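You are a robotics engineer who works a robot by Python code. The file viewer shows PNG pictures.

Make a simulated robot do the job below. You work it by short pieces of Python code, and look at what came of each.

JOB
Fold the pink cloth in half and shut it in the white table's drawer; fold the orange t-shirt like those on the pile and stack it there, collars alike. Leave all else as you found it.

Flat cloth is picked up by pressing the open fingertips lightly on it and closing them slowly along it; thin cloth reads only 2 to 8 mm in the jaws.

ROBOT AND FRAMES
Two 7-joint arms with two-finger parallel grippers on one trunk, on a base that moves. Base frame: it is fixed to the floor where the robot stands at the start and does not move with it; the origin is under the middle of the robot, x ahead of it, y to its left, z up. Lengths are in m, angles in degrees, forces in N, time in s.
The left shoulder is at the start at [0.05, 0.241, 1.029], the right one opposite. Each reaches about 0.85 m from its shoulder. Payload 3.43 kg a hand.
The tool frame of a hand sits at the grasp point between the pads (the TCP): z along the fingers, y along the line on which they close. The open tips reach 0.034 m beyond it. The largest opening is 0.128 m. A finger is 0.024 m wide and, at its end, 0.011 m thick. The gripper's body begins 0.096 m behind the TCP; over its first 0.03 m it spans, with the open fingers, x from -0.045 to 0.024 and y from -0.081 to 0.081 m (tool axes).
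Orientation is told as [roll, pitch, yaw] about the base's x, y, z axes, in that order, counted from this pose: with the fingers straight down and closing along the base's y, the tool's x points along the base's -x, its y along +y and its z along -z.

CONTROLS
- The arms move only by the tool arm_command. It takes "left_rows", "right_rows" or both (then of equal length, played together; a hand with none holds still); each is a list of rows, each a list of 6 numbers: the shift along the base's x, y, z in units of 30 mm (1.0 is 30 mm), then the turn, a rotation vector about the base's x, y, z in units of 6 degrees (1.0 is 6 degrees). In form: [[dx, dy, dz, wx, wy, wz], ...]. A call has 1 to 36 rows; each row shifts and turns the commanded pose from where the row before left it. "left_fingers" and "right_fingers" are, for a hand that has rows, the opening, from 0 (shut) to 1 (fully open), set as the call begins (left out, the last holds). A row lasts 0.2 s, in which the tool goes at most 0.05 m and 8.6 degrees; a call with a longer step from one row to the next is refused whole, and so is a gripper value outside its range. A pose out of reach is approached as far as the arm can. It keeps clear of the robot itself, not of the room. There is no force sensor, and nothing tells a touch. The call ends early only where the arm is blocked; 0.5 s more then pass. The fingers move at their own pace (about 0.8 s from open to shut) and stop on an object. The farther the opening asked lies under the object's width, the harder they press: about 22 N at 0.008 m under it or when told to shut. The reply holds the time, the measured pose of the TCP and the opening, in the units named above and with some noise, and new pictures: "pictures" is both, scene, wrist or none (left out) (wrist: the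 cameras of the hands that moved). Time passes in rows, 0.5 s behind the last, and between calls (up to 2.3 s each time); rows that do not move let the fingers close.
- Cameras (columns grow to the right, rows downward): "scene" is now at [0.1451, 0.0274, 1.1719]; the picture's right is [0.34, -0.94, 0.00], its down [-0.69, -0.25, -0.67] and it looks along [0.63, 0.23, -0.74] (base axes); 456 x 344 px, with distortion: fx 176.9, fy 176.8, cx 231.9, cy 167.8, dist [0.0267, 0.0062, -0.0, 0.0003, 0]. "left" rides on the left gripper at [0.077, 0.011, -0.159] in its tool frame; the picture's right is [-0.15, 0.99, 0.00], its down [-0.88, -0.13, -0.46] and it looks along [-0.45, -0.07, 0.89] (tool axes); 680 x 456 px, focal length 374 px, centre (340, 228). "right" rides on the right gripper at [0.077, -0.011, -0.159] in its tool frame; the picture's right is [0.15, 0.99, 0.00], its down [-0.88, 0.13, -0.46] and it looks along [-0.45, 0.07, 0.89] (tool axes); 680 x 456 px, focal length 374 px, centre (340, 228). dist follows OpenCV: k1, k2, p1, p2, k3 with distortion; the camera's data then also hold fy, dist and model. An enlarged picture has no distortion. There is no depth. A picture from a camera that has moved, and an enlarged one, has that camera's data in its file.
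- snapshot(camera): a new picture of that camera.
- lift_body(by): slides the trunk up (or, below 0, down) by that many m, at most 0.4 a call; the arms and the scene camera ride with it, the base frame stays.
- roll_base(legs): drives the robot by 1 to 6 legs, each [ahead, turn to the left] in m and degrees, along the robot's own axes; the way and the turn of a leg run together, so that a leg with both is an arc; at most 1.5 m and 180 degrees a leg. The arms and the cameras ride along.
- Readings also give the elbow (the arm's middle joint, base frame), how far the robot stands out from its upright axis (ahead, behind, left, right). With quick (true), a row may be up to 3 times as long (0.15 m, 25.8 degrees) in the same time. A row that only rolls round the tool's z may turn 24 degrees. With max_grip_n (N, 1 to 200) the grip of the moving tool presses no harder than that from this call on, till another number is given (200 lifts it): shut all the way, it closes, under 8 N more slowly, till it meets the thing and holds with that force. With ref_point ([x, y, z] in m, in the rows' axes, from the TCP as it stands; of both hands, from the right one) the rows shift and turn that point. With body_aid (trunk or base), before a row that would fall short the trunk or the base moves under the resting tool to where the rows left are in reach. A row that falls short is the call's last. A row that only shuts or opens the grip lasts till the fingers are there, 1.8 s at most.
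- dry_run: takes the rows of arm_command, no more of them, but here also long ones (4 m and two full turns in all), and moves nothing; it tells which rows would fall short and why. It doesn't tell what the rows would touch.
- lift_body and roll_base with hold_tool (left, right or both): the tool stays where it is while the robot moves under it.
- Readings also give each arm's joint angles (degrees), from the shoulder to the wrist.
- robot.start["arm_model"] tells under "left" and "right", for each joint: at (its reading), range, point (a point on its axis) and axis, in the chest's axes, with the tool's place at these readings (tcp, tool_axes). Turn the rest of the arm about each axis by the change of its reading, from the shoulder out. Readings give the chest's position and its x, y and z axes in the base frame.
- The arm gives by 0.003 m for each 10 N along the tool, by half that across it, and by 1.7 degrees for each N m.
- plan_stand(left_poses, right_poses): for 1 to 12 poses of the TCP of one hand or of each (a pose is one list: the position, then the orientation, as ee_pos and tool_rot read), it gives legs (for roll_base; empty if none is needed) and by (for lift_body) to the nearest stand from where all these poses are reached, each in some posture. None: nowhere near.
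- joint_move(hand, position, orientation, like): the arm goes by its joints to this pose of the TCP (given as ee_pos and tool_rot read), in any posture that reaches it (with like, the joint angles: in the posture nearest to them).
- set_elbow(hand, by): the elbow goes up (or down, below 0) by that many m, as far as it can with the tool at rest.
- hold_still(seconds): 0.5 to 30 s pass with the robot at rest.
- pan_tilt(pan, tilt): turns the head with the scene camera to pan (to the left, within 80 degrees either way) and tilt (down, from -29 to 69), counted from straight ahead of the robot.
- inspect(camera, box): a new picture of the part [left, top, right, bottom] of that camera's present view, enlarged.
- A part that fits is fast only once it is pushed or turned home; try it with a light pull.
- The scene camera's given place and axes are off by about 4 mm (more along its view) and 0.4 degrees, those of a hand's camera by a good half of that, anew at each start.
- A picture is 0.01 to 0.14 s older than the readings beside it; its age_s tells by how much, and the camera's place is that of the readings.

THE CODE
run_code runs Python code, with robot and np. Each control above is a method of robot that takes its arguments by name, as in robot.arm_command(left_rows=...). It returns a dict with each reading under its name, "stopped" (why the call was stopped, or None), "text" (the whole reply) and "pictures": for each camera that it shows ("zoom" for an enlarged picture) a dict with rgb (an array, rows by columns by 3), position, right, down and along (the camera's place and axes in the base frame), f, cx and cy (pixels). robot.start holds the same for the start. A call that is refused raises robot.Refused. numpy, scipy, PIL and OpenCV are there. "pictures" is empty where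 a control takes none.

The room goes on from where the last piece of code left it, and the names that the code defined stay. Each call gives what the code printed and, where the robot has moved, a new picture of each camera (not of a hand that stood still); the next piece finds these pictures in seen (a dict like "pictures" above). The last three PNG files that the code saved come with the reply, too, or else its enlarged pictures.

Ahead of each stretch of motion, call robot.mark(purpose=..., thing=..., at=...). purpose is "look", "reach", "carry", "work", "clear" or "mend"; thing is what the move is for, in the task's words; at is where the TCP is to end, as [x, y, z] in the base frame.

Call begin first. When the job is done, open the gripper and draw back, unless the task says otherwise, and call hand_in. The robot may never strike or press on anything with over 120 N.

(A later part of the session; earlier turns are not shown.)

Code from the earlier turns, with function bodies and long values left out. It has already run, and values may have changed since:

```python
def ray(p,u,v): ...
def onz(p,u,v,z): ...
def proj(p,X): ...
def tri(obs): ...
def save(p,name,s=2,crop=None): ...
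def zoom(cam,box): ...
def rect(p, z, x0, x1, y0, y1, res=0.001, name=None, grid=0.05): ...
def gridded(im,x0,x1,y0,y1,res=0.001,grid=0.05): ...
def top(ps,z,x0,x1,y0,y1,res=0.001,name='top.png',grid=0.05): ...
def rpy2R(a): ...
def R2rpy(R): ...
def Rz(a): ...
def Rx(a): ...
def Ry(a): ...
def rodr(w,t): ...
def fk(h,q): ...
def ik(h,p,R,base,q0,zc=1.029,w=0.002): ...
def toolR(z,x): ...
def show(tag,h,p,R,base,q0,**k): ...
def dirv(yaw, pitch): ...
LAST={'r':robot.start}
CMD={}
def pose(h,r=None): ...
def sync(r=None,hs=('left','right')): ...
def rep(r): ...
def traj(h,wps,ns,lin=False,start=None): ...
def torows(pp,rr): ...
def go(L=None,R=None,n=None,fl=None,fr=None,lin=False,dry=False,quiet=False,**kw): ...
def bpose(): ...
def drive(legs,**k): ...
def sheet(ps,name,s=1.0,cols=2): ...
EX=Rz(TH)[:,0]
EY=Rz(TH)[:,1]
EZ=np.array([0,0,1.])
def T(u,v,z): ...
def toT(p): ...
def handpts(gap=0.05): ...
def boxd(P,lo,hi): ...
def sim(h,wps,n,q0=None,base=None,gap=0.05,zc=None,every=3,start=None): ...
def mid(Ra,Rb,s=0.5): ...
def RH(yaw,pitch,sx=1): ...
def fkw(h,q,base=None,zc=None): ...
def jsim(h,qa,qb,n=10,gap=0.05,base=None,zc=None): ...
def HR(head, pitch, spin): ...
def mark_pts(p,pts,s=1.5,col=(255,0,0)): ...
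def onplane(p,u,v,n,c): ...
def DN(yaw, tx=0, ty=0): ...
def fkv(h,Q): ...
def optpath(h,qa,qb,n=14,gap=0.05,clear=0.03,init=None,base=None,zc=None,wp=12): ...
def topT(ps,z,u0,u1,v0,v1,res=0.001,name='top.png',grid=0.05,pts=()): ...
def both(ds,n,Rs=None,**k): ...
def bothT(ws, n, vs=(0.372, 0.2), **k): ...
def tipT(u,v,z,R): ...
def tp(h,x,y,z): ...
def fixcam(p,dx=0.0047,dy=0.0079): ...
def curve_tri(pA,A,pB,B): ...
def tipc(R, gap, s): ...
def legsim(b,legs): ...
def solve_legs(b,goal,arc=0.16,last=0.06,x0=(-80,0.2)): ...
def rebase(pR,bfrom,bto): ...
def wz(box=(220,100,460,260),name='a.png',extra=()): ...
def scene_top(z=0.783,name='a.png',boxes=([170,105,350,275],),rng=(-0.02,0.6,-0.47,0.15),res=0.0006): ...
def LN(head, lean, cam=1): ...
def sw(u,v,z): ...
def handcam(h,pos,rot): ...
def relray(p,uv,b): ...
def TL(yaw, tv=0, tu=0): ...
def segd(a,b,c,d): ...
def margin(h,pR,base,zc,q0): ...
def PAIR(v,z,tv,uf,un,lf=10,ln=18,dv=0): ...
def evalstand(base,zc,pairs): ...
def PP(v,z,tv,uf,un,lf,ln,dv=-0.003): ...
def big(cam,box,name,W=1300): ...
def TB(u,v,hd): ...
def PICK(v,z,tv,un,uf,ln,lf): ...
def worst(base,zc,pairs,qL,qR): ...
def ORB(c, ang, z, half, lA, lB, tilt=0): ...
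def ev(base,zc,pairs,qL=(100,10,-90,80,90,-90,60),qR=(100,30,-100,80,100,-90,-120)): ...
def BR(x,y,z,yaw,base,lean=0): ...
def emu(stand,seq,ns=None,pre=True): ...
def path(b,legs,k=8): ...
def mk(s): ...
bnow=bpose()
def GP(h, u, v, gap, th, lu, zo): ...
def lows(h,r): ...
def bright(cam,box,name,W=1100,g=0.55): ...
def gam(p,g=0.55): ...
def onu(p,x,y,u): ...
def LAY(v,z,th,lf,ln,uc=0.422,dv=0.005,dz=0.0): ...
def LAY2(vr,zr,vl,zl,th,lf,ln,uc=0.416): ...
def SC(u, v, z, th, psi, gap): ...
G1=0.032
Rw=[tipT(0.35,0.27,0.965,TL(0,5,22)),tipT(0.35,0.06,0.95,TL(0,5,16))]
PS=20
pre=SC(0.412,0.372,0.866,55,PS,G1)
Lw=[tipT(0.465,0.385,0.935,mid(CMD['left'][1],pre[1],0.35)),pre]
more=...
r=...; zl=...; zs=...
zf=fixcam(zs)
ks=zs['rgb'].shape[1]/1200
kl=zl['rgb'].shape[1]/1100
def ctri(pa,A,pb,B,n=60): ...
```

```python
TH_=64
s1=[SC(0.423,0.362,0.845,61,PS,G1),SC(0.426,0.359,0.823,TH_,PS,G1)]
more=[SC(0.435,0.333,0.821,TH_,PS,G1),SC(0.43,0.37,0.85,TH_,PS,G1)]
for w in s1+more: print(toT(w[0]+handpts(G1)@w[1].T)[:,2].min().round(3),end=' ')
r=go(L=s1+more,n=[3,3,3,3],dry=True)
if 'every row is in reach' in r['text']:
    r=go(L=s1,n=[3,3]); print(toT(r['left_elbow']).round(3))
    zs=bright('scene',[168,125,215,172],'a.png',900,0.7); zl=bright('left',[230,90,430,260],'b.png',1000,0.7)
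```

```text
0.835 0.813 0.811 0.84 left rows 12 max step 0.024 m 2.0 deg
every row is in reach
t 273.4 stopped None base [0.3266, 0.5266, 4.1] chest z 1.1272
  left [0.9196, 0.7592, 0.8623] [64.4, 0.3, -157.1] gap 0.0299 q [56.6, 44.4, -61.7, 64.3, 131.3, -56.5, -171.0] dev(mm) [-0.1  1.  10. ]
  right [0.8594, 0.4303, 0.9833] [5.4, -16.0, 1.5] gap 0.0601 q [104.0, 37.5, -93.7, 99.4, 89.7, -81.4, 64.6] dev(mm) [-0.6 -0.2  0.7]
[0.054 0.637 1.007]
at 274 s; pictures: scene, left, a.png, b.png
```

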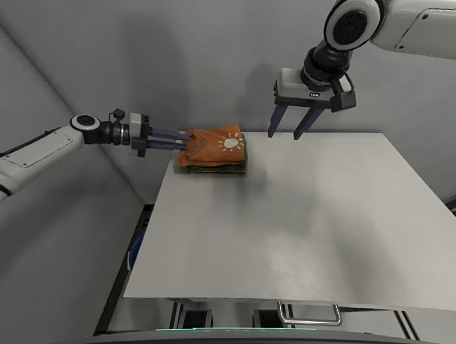

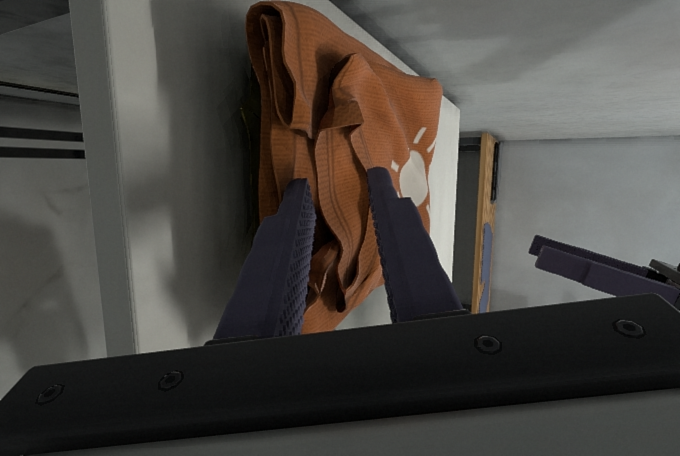

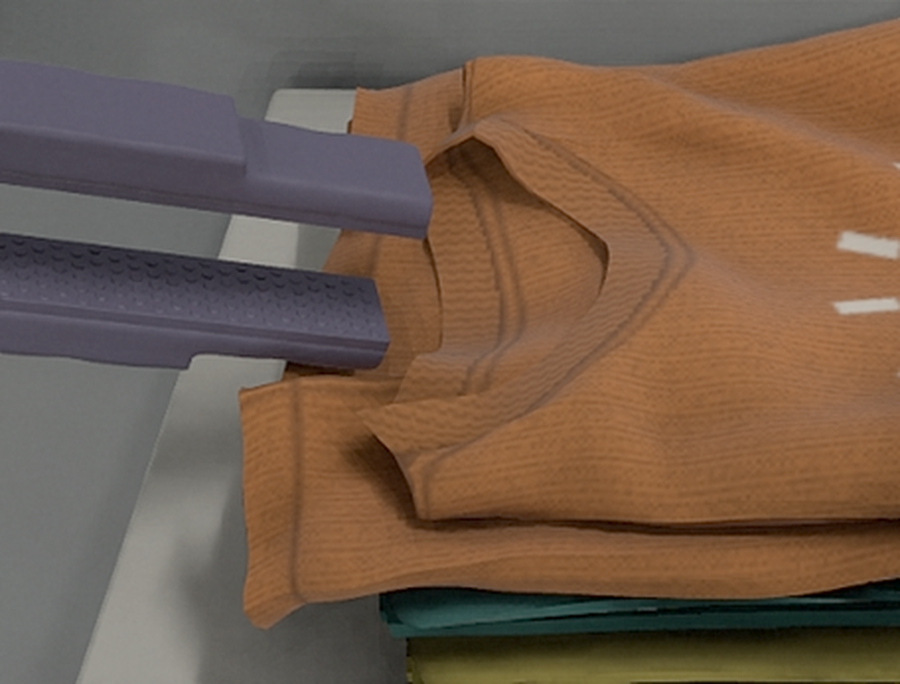

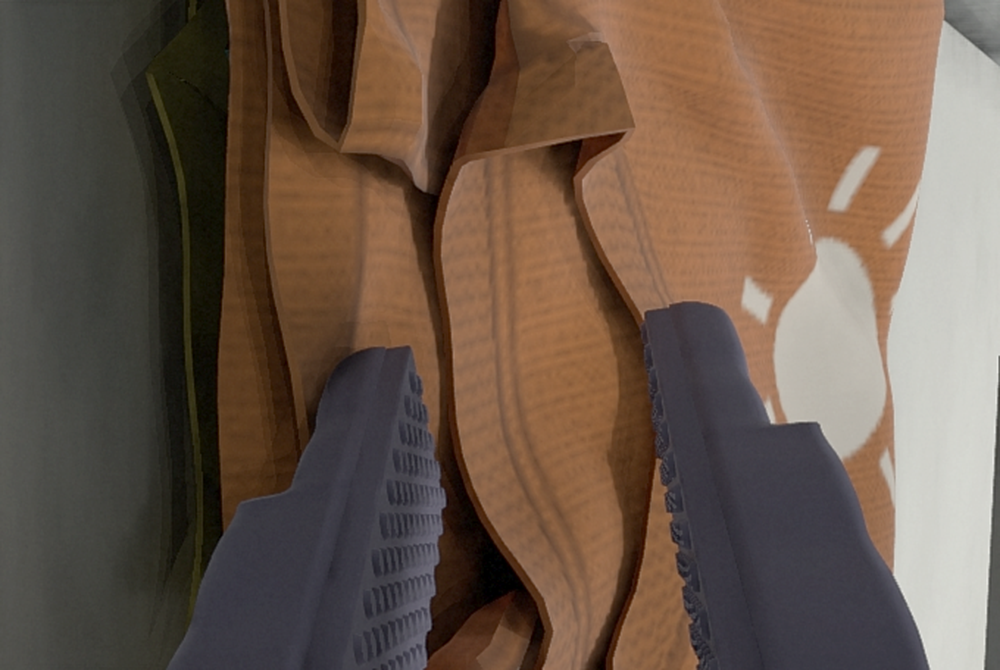

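```python
G2=0.028
s2=[SC(0.425,0.360,0.835,61,19,G1),SC(0.421,0.357,0.8285,40,10,G2)]
more=[SC(0.424,0.339,0.8288,40,10,G2),SC(0.424,0.375,0.85,40,10,0.003)]
r=go(L=s2+more,n=[2,5,3,3],dry=True)
if 'every row is in reach' in r['text']:
    r=go(L=s2,n=[2,5],fl=G2)
    zs=bright('scene',[168,125,215,172],'a.png',900,0.7); zl=bright('left',[230,90,430,260],'b.png',1000,0.7)
```

```text
left rows 13 max step 0.024 m 4.6 deg
every row is in reach
t 276.1 stopped None base [0.3267, 0.5266, 4.1] chest z 1.1271
  left [0.9224, 0.746, 0.8664] [40.0, 0.1, -167.0] gap 0.0273 q [73.7, 36.6, -74.1, 59.6, 112.1, -70.0, -157.1] dev(mm) [0.8 0.9 2.9]
  right [0.8604, 0.4303, 0.9828] [5.3, -15.9, 1.5] gap 0.0601 q [104.1, 37.5, -93.7, 99.4, 89.7, -81.4, 64.6] dev(mm) [ 0.4 -0.2  0.2]
at 276 s; pictures: scene, left, a.png, b.png
```

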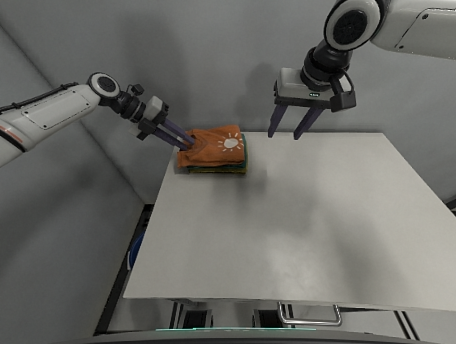

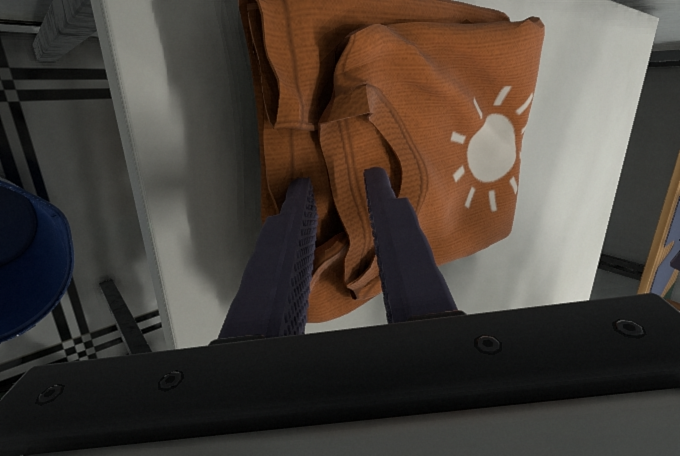

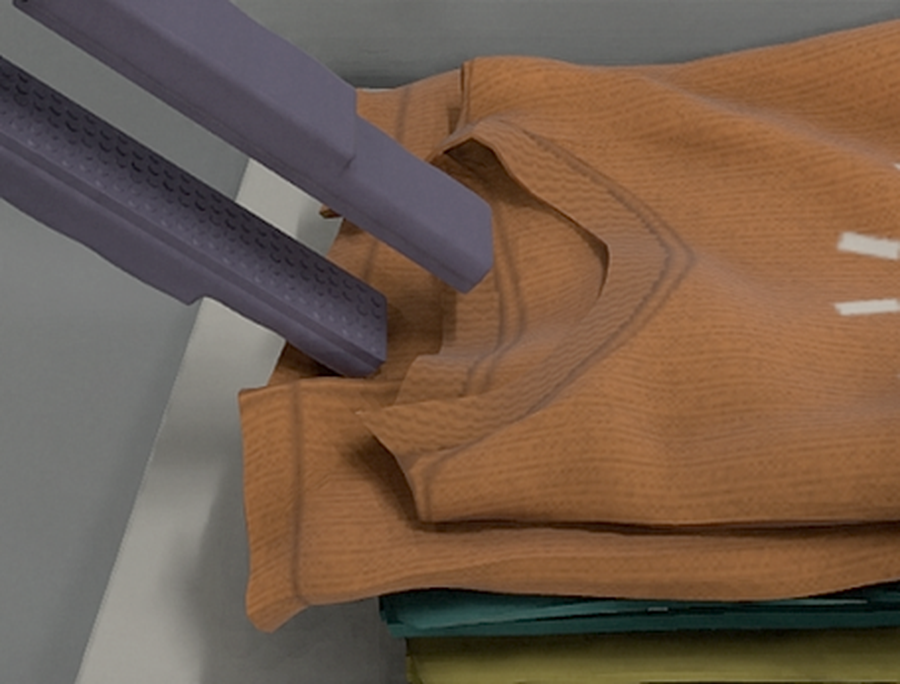

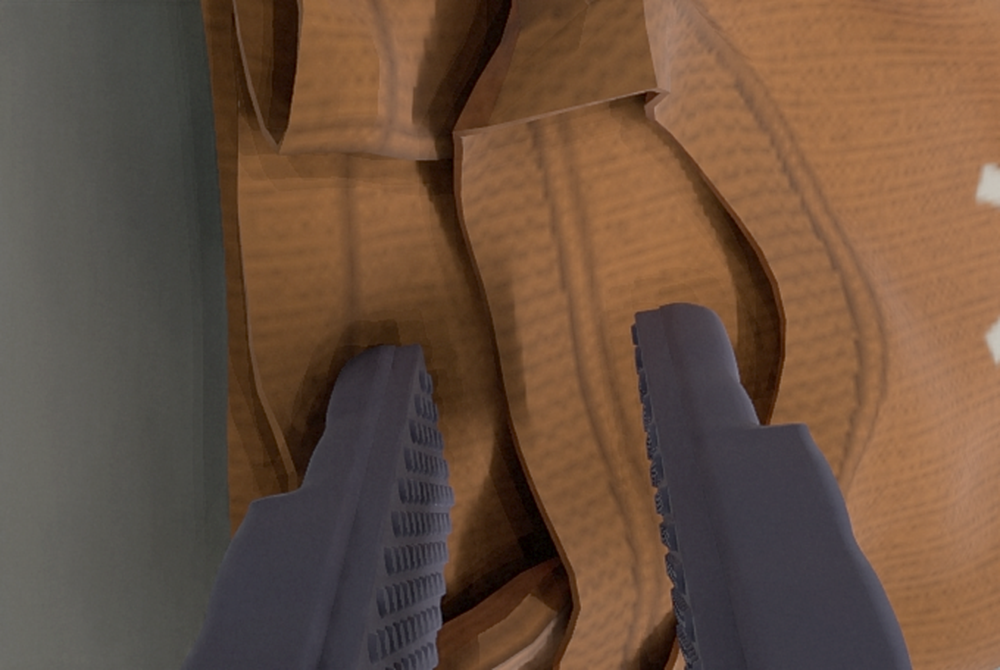

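```python
zf=fixcam(zs); ks=zs['rgb'].shape[1]/900; kl=zl['rgb'].shape[1]/1000
print('rim'); ctri(zl,np.array([(462,215),(480,290),(497,360),(510,420),(530,490),(560,550),(578,600)])*kl,zf,np.array([(427,165),(432,220),(441,280),(443,320),(441,354),(415,357),(403,385),(395,405)])*ks)
print('finger edge far',toT(tri([(zl,420*kl,347*kl),(zf,386*ks,296*ks)])[0]).round(4))
p,R=pose('left',LAST['r']); g=LAST['r']['left_finger_gap']
print([toT(p+R@np.array([x,-g/2,0.034])).round(4) for x in (0.011,-0.011)])
```

```text
rim
   [0.45  0.354 0.833] [0.0, 0.0]
   [0.44  0.352 0.833] [0.0001, 0.0001]
   [0.43  0.349 0.833] [0.0001, 0.0001]
   [0.421 0.348 0.834] [0.0001, 0.0001]
   [0.41  0.346 0.836] [0.0, 0.0]
   [0.402 0.345 0.842] [0.0001, 0.0001]
   [0.397 0.346 0.847] [0.0, 0.0]
finger edge far [0.4331 0.3632 0.8332]
[array([0.4328, 0.3595, 0.8316]), array([0.4111, 0.3557, 0.8316])]
at 276 s; pictures: none, as the robot has not moved
```

```python
s3=[SC(0.415,0.368,0.852,45,12,G2),SC(0.384,0.376,0.858,52,14,G2),SC(0.381,0.366,0.8425,55,14,G2)]
more=[SC(0.387,0.331,0.841,55,14,G2),SC(0.387,0.37,0.86,55,14,0.003)]
r=go(L=s3+more,n=[2,3,3,3,3],dry=True)
if 'every row is in reach' in r['text']:
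    r=go(L=s3,n=[2,3,3])
    zs=bright('scene',[168,130,215,177],'a.png',900,0.7); zl=bright('left',[230,90,430,260],'b.png',1000,0.7)
```

```text
left rows 14 max step 0.025 m 2.7 deg
every row is in reach
t 278.4 stopped None base [0.3267, 0.5266, 4.1] chest z 1.1288
  left [0.8774, 0.76, 0.8738] [55.0, 0.1, -163.0] gap 0.0277 q [61.4, 50.5, -66.5, 75.4, 123.9, -60.0, -162.0] dev(mm) [-0.4 -0.   0.3]
  right [0.8605, 0.4303, 0.9827] [5.4, -15.9, 1.5] gap 0.0601 q [103.9, 37.5, -93.7, 99.5, 89.6, -81.2, 64.7] dev(mm) [ 0.5 -0.2  0.1]
at 278 s; pictures: scene, left, a.png, b.png
```

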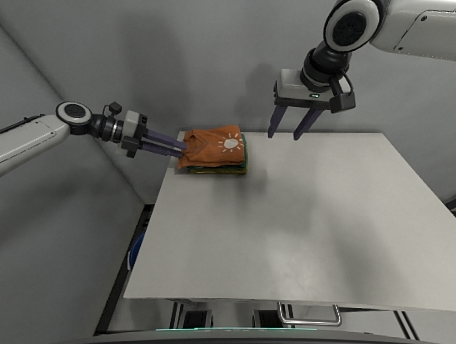

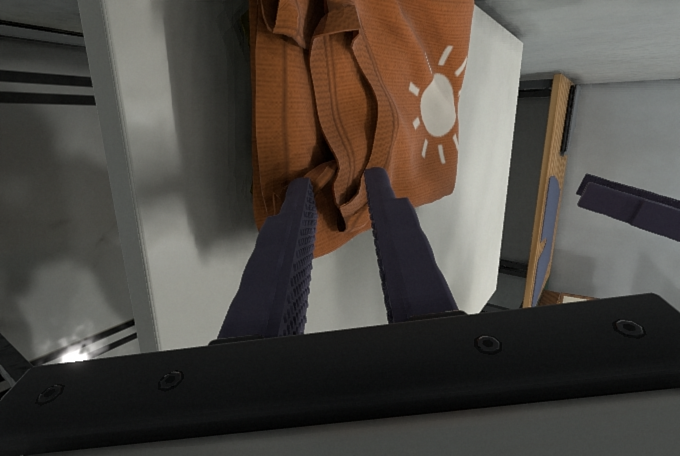

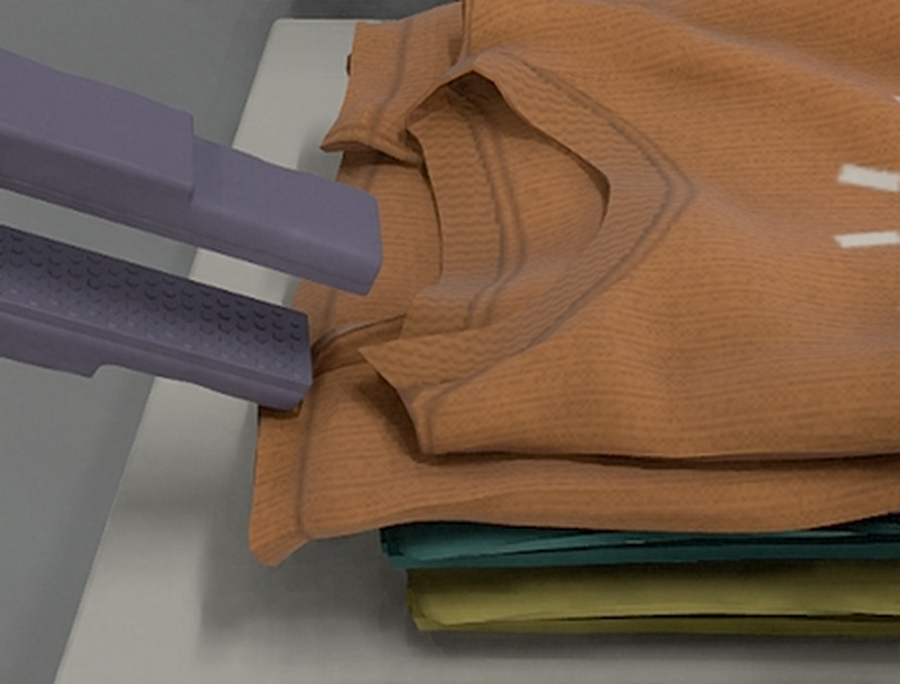

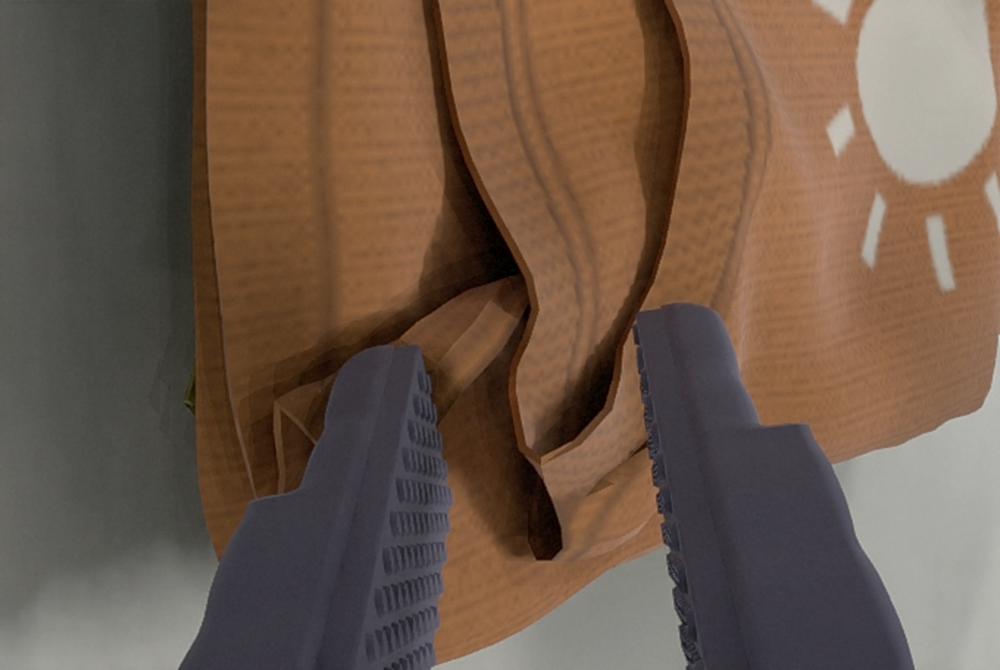

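```python
zf=fixcam(zs); ks=zs['rgb'].shape[1]/900; kl=zl['rgb'].shape[1]/1000
for nm,(a_,b_) in dict(tip=((541,462),(360,347)),shoulder=((545,558),(420,453)),kink=((535,300),(412,303)),fingerfar=((420,347),(306,314))).items():
    X,e=tri([(zl,a_[0]*kl,a_[1]*kl),(zf,b_[0]*ks,b_[1]*ks)]); print(nm,toT(X).round(4),e)
print('ridge'); ctri(zl,np.array([(450,355),(480,320),(510,290)])*kl,zf,np.array([(315,355),(335,335),(370,322),(402,315)])*ks)
print('seam'); ctri(zl,np.array([(550,490),(560,520)])*kl,zf,np.array([(360,347),(380,368),(400,392),(412,425),(420,453)])*ks)
p,R=pose('left',LAST['r']); g=LAST['r']['left_finger_gap']
print([toT(p+R@np.array([x,-g/2,0.034])).round(4) for x in (0.011,-0.011)])
```

```text
tip [0.3737 0.355  0.8512] [0.0006, 0.0006]
shoulder [0.3528 0.3391 0.8397] [0.0015, 0.0015]
kink [0.3955 0.348  0.8448] [0.0011, 0.0011]
fingerfar [0.3917 0.3726 0.8438] [0.0008, 0.0008]
ridge
   [0.39  0.362 0.841] [0.0, 0.0]
   [0.394 0.354 0.84 ] [0.0, 0.0]
   [0.396 0.351 0.841] [0.0022, 0.0022]
seam
   [0.369 0.352 0.851] [0.0, 0.0]
   [0.363 0.346 0.848] [0.0, 0.0]
[array([0.3913, 0.3686, 0.843 ]), array([0.3699, 0.3633, 0.8429])]
at 278 s; pictures: none, as the robot has not moved
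```

```python
s4=[SC(0.374,0.357,0.8412,55,14,G2),SC(0.377,0.331,0.840,55,14,G2)]
r=go(L=s4,n=[2,4])
zs=bright('scene',[168,130,215,177],'a.png',900,0.7); zl=bright('left',[230,90,430,260],'b.png',1000,0.7)
```

```text
t 280.1 stopped None base [0.3267, 0.5266, 4.1] chest z 1.1277
  left [0.8756, 0.7252, 0.8711] [55.0, 0.0, -163.0] gap 0.0277 q [62.5, 49.0, -69.5, 79.3, 122.2, -55.3, -157.7] dev(mm) [-0.1  0.4  0.1]
  right [0.8606, 0.4304, 0.9828] [5.3, -15.9, 1.5] gap 0.0601 q [104.0, 37.5, -93.7, 99.4, 89.7, -81.4, 64.6] dev(mm) [ 0.6 -0.1  0.2]
at 280 s; pictures: scene, left, a.png, b.png
```

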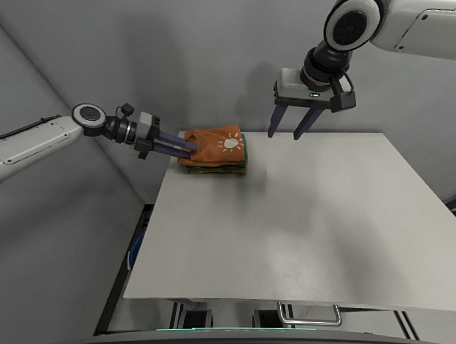

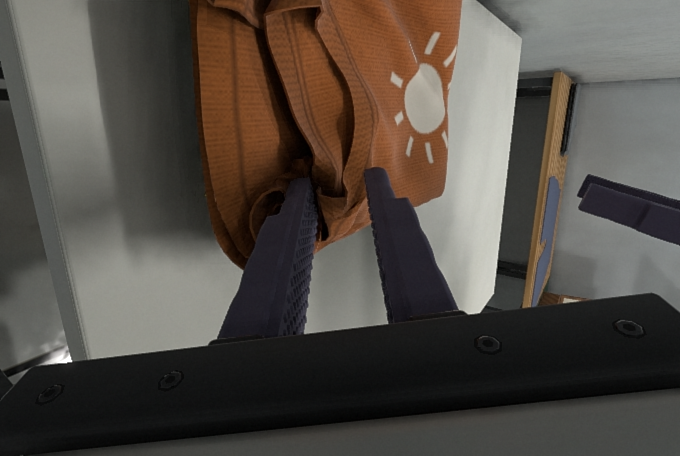

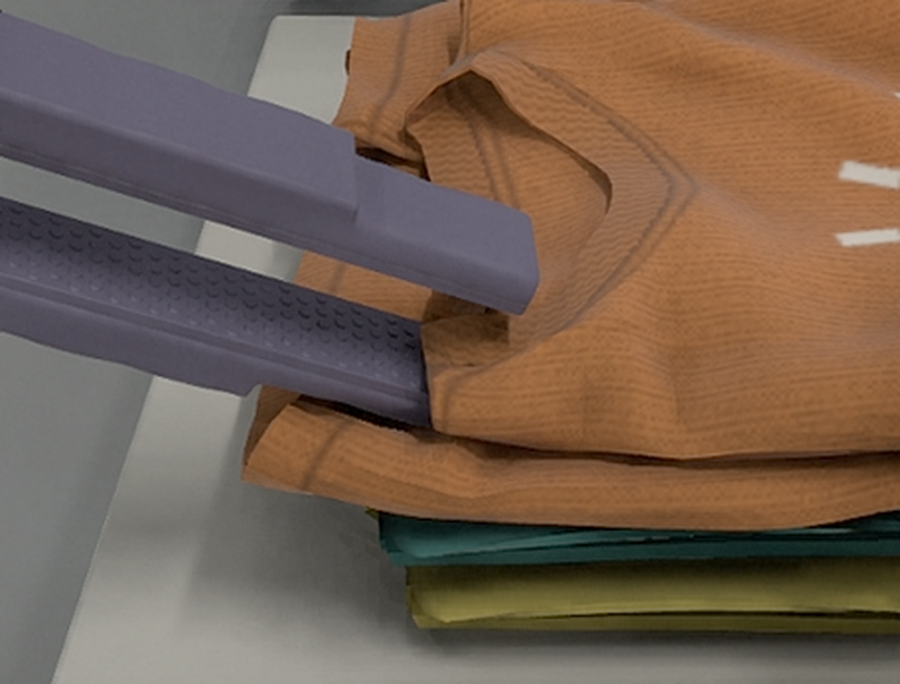

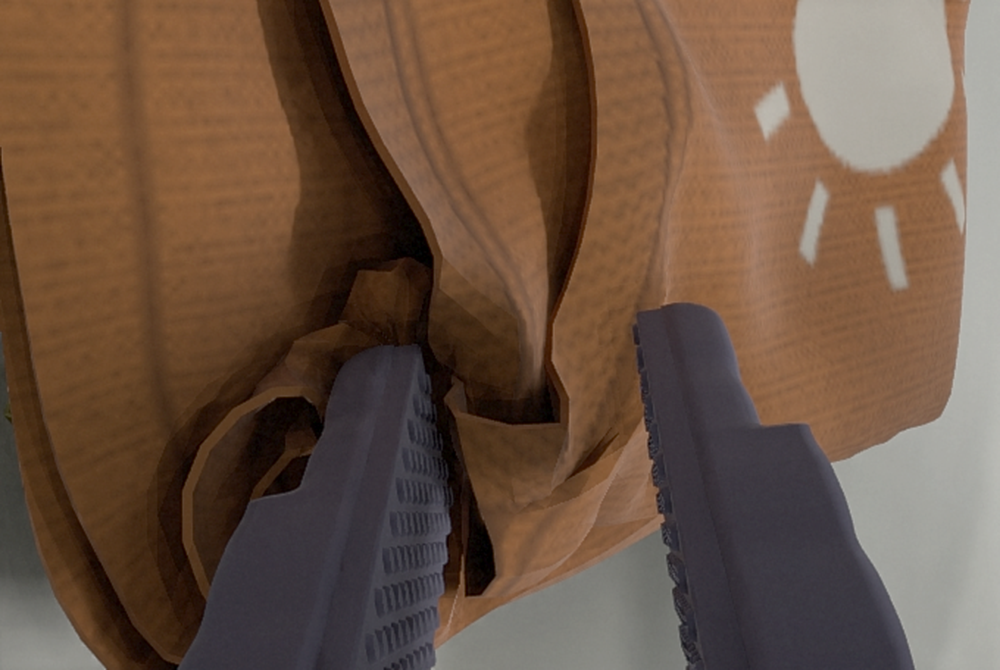

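```python
pc,Rc=CMD['left']
r=go(L=[(pc+0.003*Rc[:,2],None)],n=2,fl=0,max_grip_n=10)
if r['left_finger_gap']>0.012: r=go(L=[(None,None)],n=1,fl=0,max_grip_n=10)
zs=bright('scene',[168,130,215,177],'a.png',900,0.7); zl=bright('left',[230,90,430,260],'b.png',1000,0.7)
```

```text
t 281.5 stopped None base [0.3267, 0.5266, 4.1] chest z 1.1277
  left [0.876, 0.7221, 0.8695] [55.0, 0.1, -163.0] gap 0.0078 q [62.4, 48.6, -69.5, 79.3, 121.9, -54.9, -157.5] dev(mm) [-0.4 -0.4  0.3]
  right [0.8606, 0.4304, 0.9826] [5.4, -15.9, 1.5] gap 0.0601 q [104.0, 37.5, -93.7, 99.4, 89.7, -81.3, 64.6] dev(mm) [ 0.6 -0.1  0. ]
at 282 s; pictures: scene, left, a.png, b.png
```

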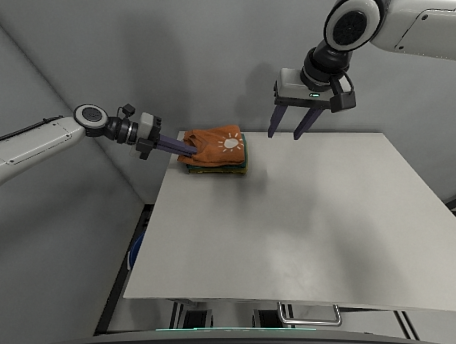

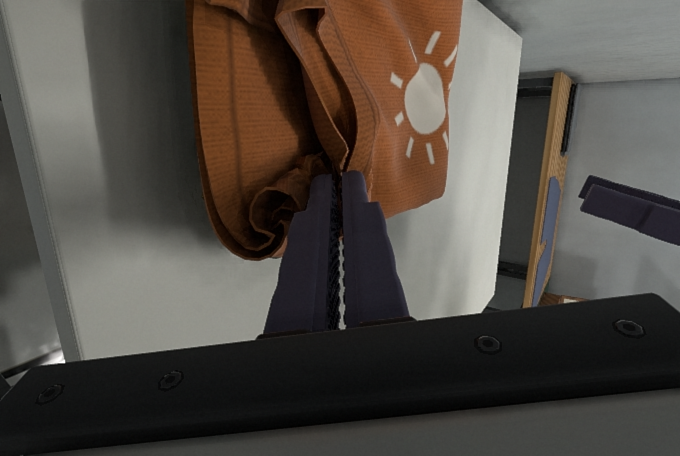

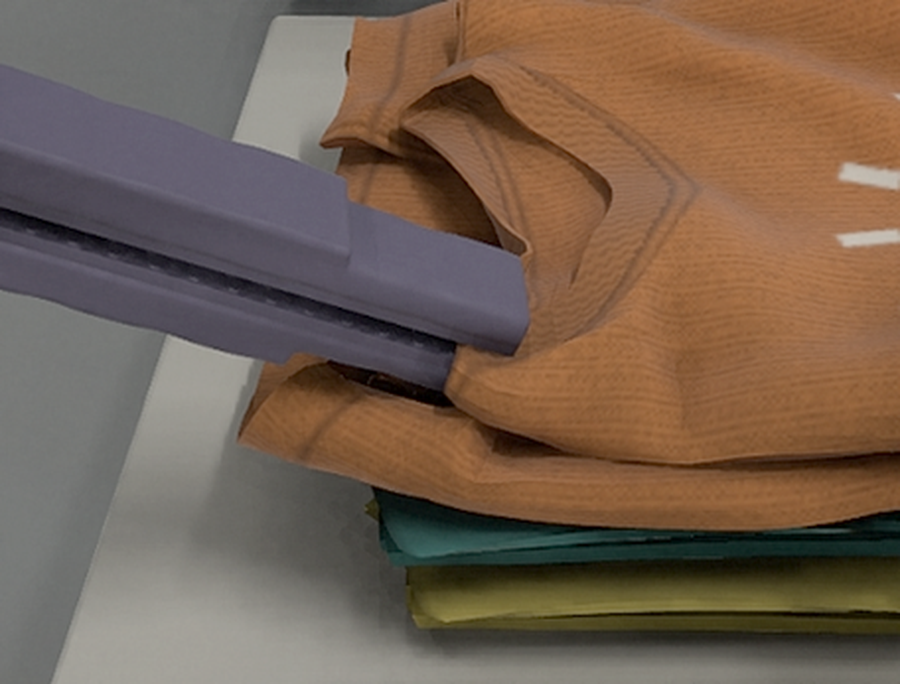

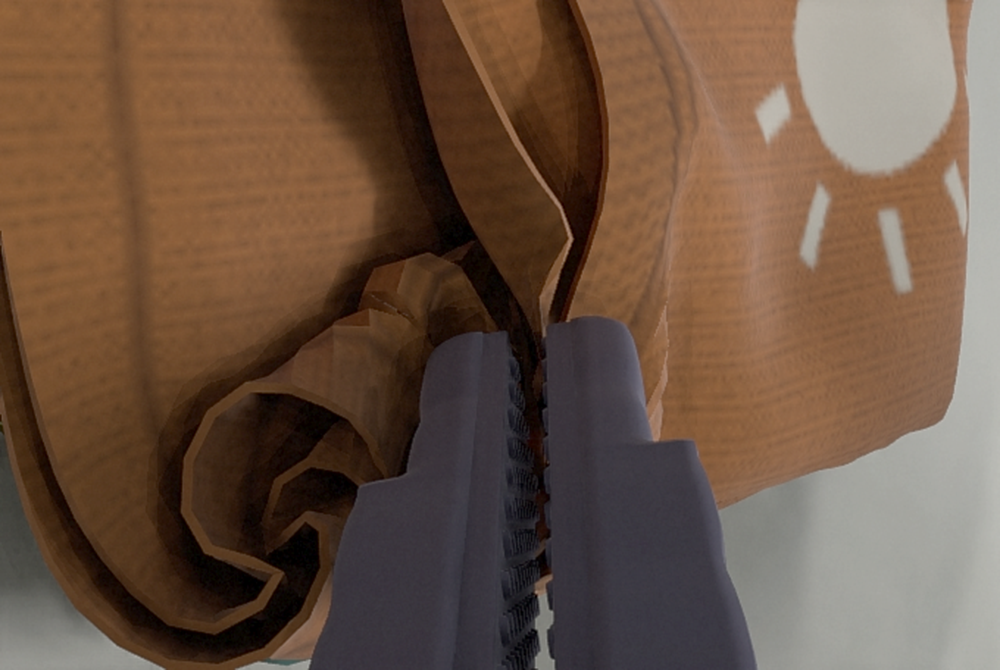

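```python
pc,Rc=CMD['left']
tgt=pc+EY*0.040-EX*0.003+EZ*0.002
robot.mark(purpose='mend',thing='orange t-shirt (draw collar half level with hem)',at=[float(x) for x in tgt])
r=go(L=[(tgt,None)],n=7,fl=0,max_grip_n=15)
zs=big('scene',[160,112,260,182],'a.png',1200); zl=bright('left',[170,0,520,300],'b.png',1000,0.7); zr=big('right',[420,70,680,290],'c.png',900)
```

```text
t 284.3 stopped None base [0.3266, 0.5266, 4.1] chest z 1.1277
  left [0.8717, 0.7623, 0.8716] [55.0, 0.1, -163.0] gap 0.0034 q [60.9, 51.6, -66.5, 76.8, 124.2, -59.6, -162.0] dev(mm) [0.4 0.  0.4]
  right [0.8606, 0.4303, 0.9826] [5.4, -15.9, 1.5] gap 0.0601 q [104.0, 37.5, -93.7, 99.4, 89.7, -81.3, 64.6] dev(mm) [ 0.6 -0.2  0. ]
at 284 s; pictures: scene, left, a.png, b.png, c.png
```

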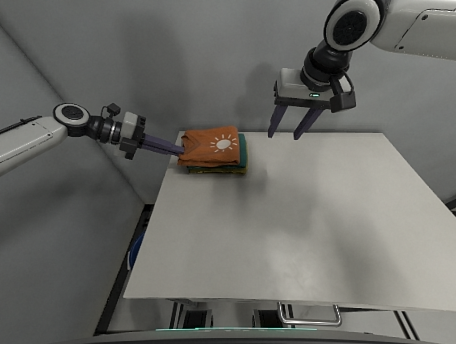

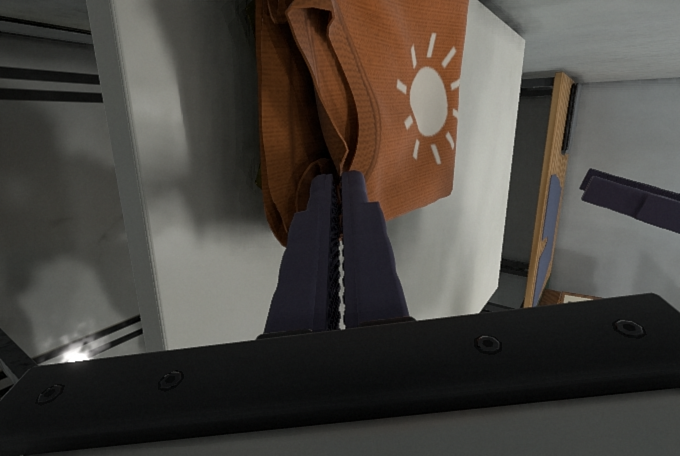

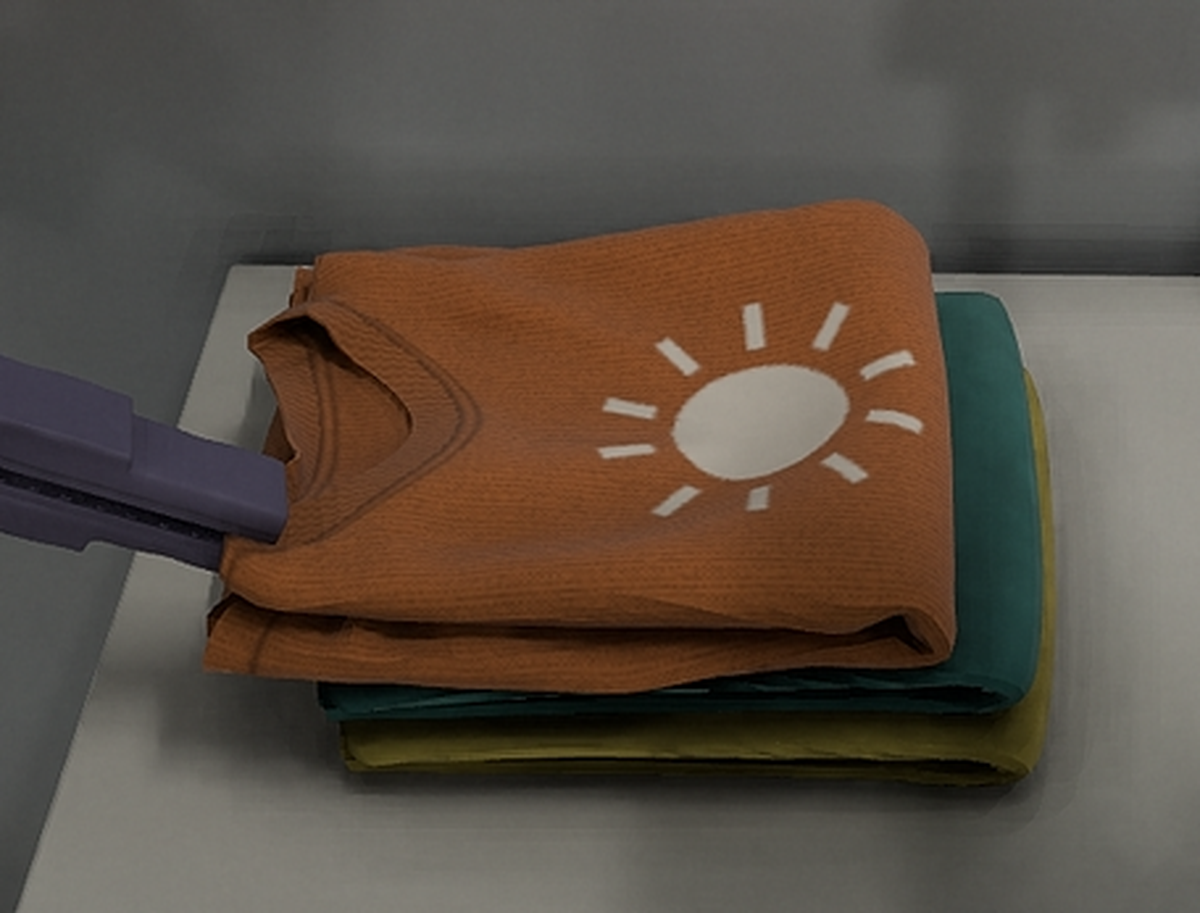

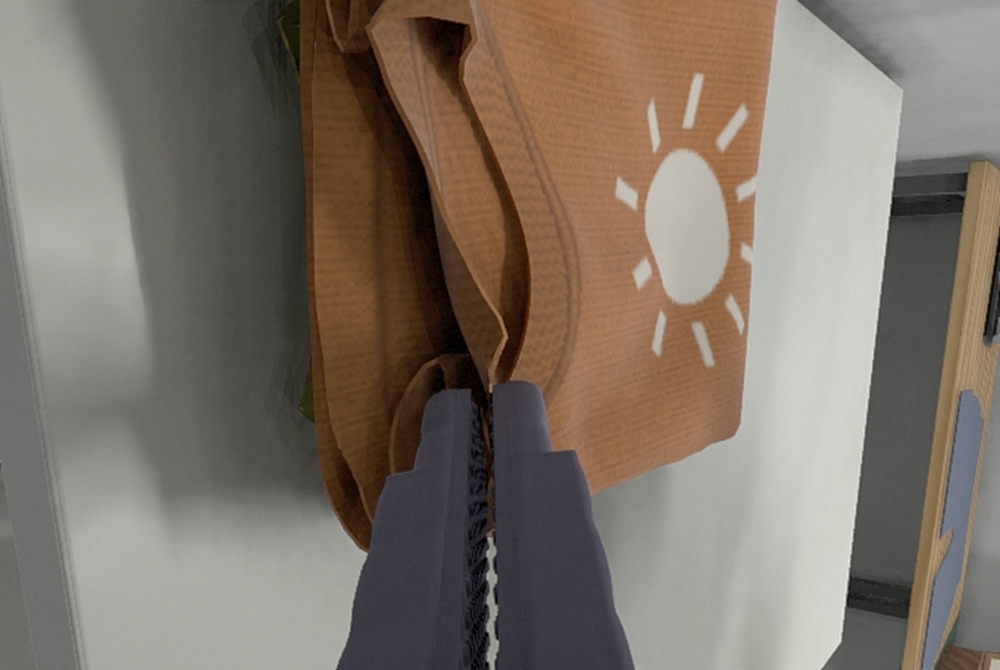

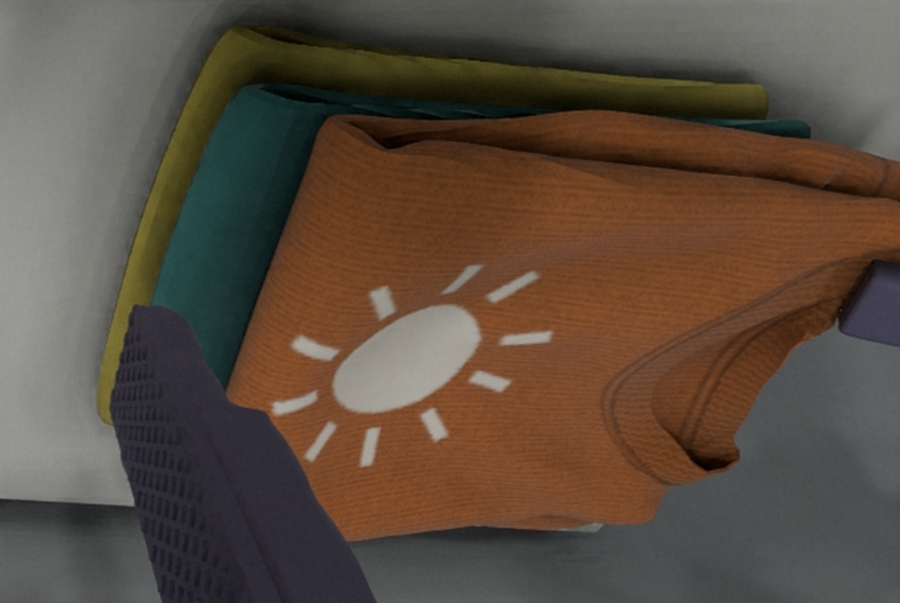

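```python
zf=fixcam(zs); topT(zf,0.842,0.29,0.56,0.10,0.42,0.0004,'a.png',grid=0.02)
def SR_(u,v,z,th,psi,gap):
    # right hand, fingers pointing toward +v (th from vertical), turned psi toward +u; (u,v,z) = inner tip edge of the lower finger
    R=Rz(-psi)@TL(0,th,0); low=-R[:,1]
    return (T(u,v,z)-low*gap/2-0.034*R[:,2],R)
G3=0.042
preR=SR_(0.427,0.165,0.842,66,7,G3)
Rw=[tipT(0.39,0.095,0.915,mid(CMD['right'][1],preR[1],0.55)),preR]
more=[SR_(0.43,0.195,0.835,66,7,G3),SR_(0.43,0.16,0.835,66,7,G3),SR_(0.42,0.10,0.87,60,7,G3)]
sim('right',Rw+more,[6,6,3,3,3],gap=G3)
r=go(R=Rw+more,n=[6,6,3,3,3],dry=True)
```

```text
3 [0.882 0.436 0.965] [ 96.  43. -89.  94.  97. -69.  54.] err 0.000 0.0 elb [0.65 0.11 1.15] {'top': 0.139, 'drawer': 0.169, 'handle': 0.421, 'pile': 0.124}
6 [0.902 0.45  0.941] [ 85.  44. -83.  86. 109. -60.  40.] err 0.000 0.0 elb [0.64 0.1  1.11] {'top': 0.113, 'drawer': 0.143, 'handle': 0.404, 'pile': 0.101}
9 [0.925 0.481 0.904] [ 73.  39. -76.  73. 120. -55.  25.] err 0.000 0.0 elb [0.65 0.13 1.06] {'top': 0.078, 'drawer': 0.108, 'handle': 0.381, 'pile': 0.048}
12 [0.939 0.52  0.875] [ 63.  29. -68.  58. 131. -57.   9.] err 0.000 0.0 elb [0.66 0.17 1.01] {'top': 0.052, 'drawer': 0.082, 'handle': 0.363, 'pile': 0.004}
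15 [0.94  0.551 0.868] [ 63.  25. -69.  55. 130. -55.  10.] err 0.000 0.0 elb [0.66 0.2  1.  ] {'top': 0.045, 'drawer': 0.075, 'handle': 0.362, 'pile': -0.003}
18 [0.942 0.516 0.868] [ 63.  28. -68.  55. 131. -58.   7.] err 0.000 0.0 elb [0.66 0.18 1.01] {'top': 0.045, 'drawer': 0.075, 'handle': 0.362, 'pile': -0.003}
21 [0.936 0.459 0.905] [ 68.  38. -70.  64. 129. -62.  15.] err 0.000 0.0 elb [0.65 0.13 1.04] {'top': 0.08, 'drawer': 0.11, 'handle': 0.385, 'pile': 0.063}
right rows 21 max step 0.028 m 5.7 deg
every row is in reach
at 284 s; pictures: scene, a.png
```

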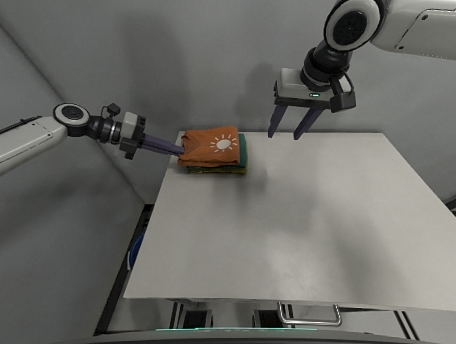

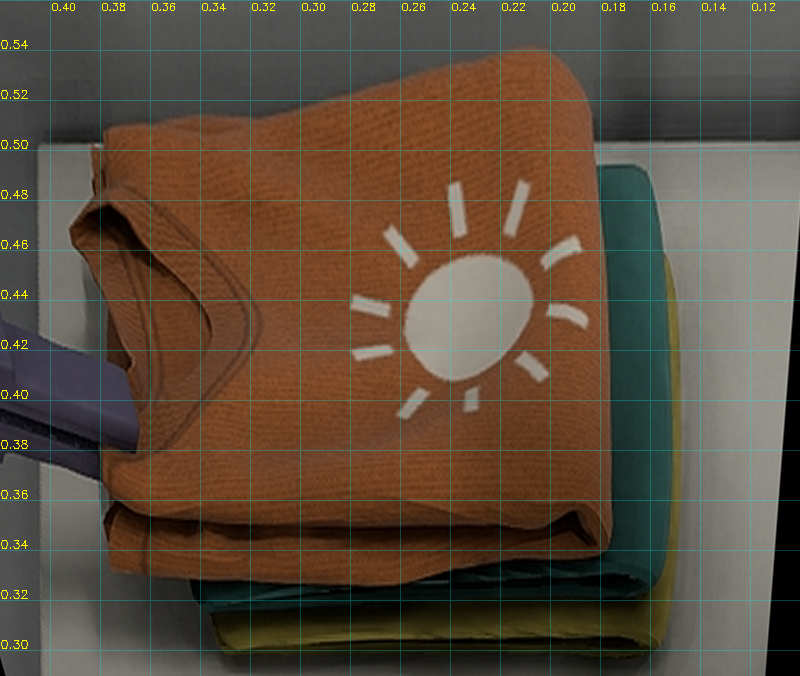

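```python
preR=SR_(0.431,0.160,0.841,66,7,G3); in1=SR_(0.432,0.171,0.8365,66,7,G3)
Rw=[tipT(0.392,0.092,0.915,mid(CMD['right'][1],preR[1],0.55)),preR,in1]
robot.mark(purpose='mend',thing='orange t-shirt (slide square onto the pile)',at=[float(x) for x in in1[0]])
r=go(R=Rw,n=[6,6,2],fr=G3)
zs=big('scene',[165,112,265,182],'a.png',1200); zr=bright('right',[180,0,520,300],'b.png',1000,0.7)
```

```text
t 287.6 stopped None base [0.3266, 0.5266, 4.1] chest z 1.1278
  left [0.8714, 0.7622, 0.8719] [55.0, 0.1, -163.0] gap 0.0034 q [60.9, 51.7, -66.5, 76.9, 124.2, -59.5, -161.9] dev(mm) [ 0.1 -0.1  0.7]
  right [0.9436, 0.5266, 0.87] [65.9, 0.0, -4.0] gap 0.0421 q [63.3, 28.1, -68.1, 55.8, 131.3, -57.5, 8.3] dev(mm) [ 0.  -0.   0.5]
at 288 s; pictures: scene, right, a.png, b.png
```

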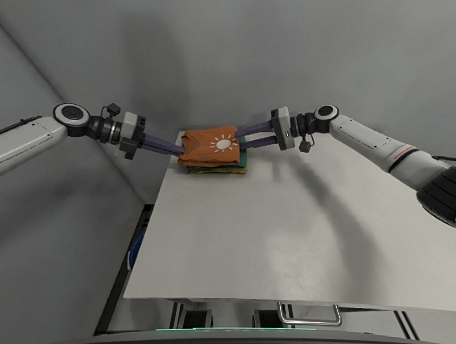

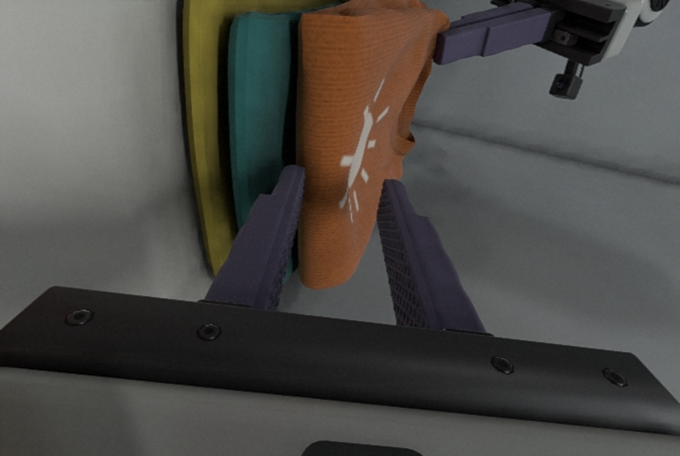

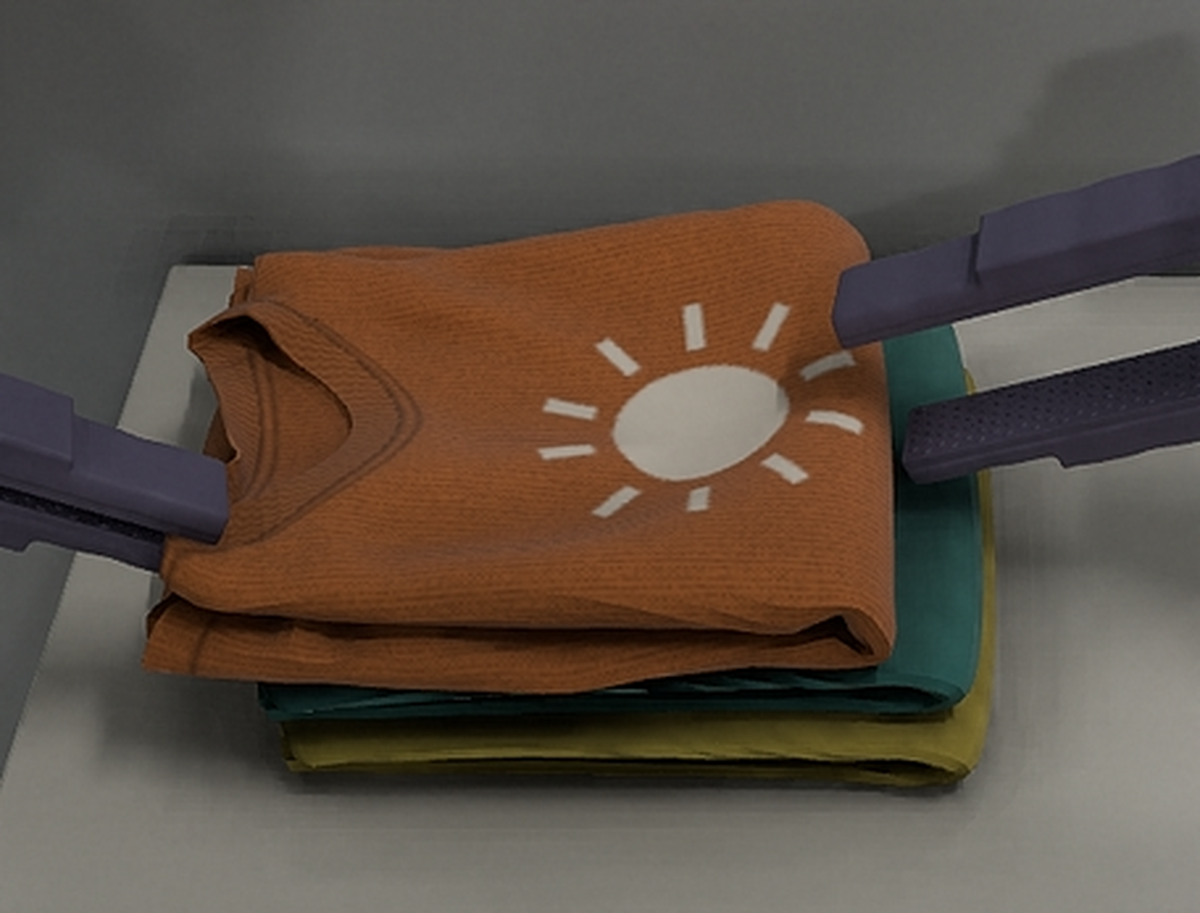

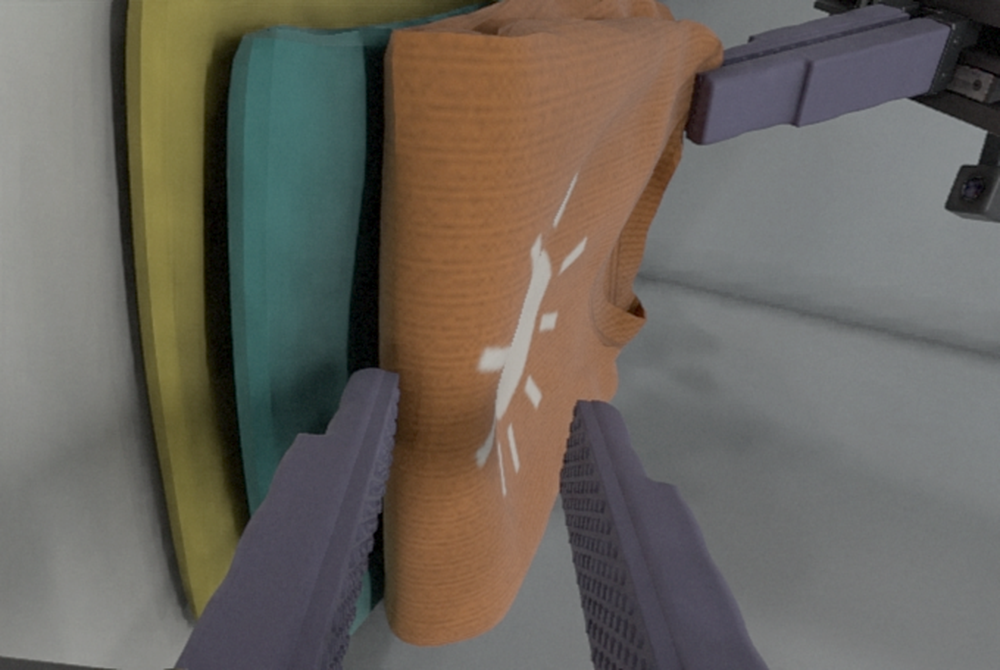

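```python
in2=SR_(0.434,0.190,0.8345,66,7,G3)
r=go(R=[in2],n=3,quiet=True); print(((np.array(r['right_ee_pos'])-in2[0])*1000).round(1))
za=zoom('right',[230,90,450,290])
r=go(R=[(in2[0]+np.array([0,0,-0.002]),None)],n=2,fr=0,max_grip_n=12)
if r['right_finger_gap']>0.015: r=go(R=[(None,None)],n=1,fr=0,max_grip_n=12)
zb=zoom('right',[230,90,450,290]); sheet([gam(za,0.7),gam(zb,0.7)],'b.png')
zs=big('scene',[165,112,265,182],'a.png',1200)
```

```text
[0.3 0.2 0.4]
t 289.9 stopped None base [0.3267, 0.5266, 4.1] chest z 1.1278
  left [0.8714, 0.7622, 0.8719] [55.0, 0.1, -163.0] gap 0.0034 q [60.9, 51.7, -66.5, 76.9, 124.2, -59.5, -161.9] dev(mm) [ 0.1 -0.1  0.7]
  right [0.945, 0.5457, 0.8657] [65.8, 0.1, -4.0] gap 0.0178 q [63.2, 25.3, -68.1, 54.1, 130.3, -56.5, 8.6] dev(mm) [ 0.4 -0.   0.2]
t 290.6 stopped None base [0.3267, 0.5266, 4.1] chest z 1.1278
  left [0.8714, 0.7622, 0.8719] [55.0, 0.1, -163.0] gap 0.0034 q [60.9, 51.7, -66.5, 76.9, 124.2, -59.5, -161.9] dev(mm) [ 0.1 -0.1  0.7]
  right [0.945, 0.5456, 0.8656] [65.8, 0.1, -4.0] gap 0.0042 q [63.2, 25.3, -68.1, 54.1, 130.3, -56.5, 8.6] dev(mm) [ 0.4 -0.1  0.1]
b.png cell 680 456
at 291 s; pictures: scene, right, b.png, a.png
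```

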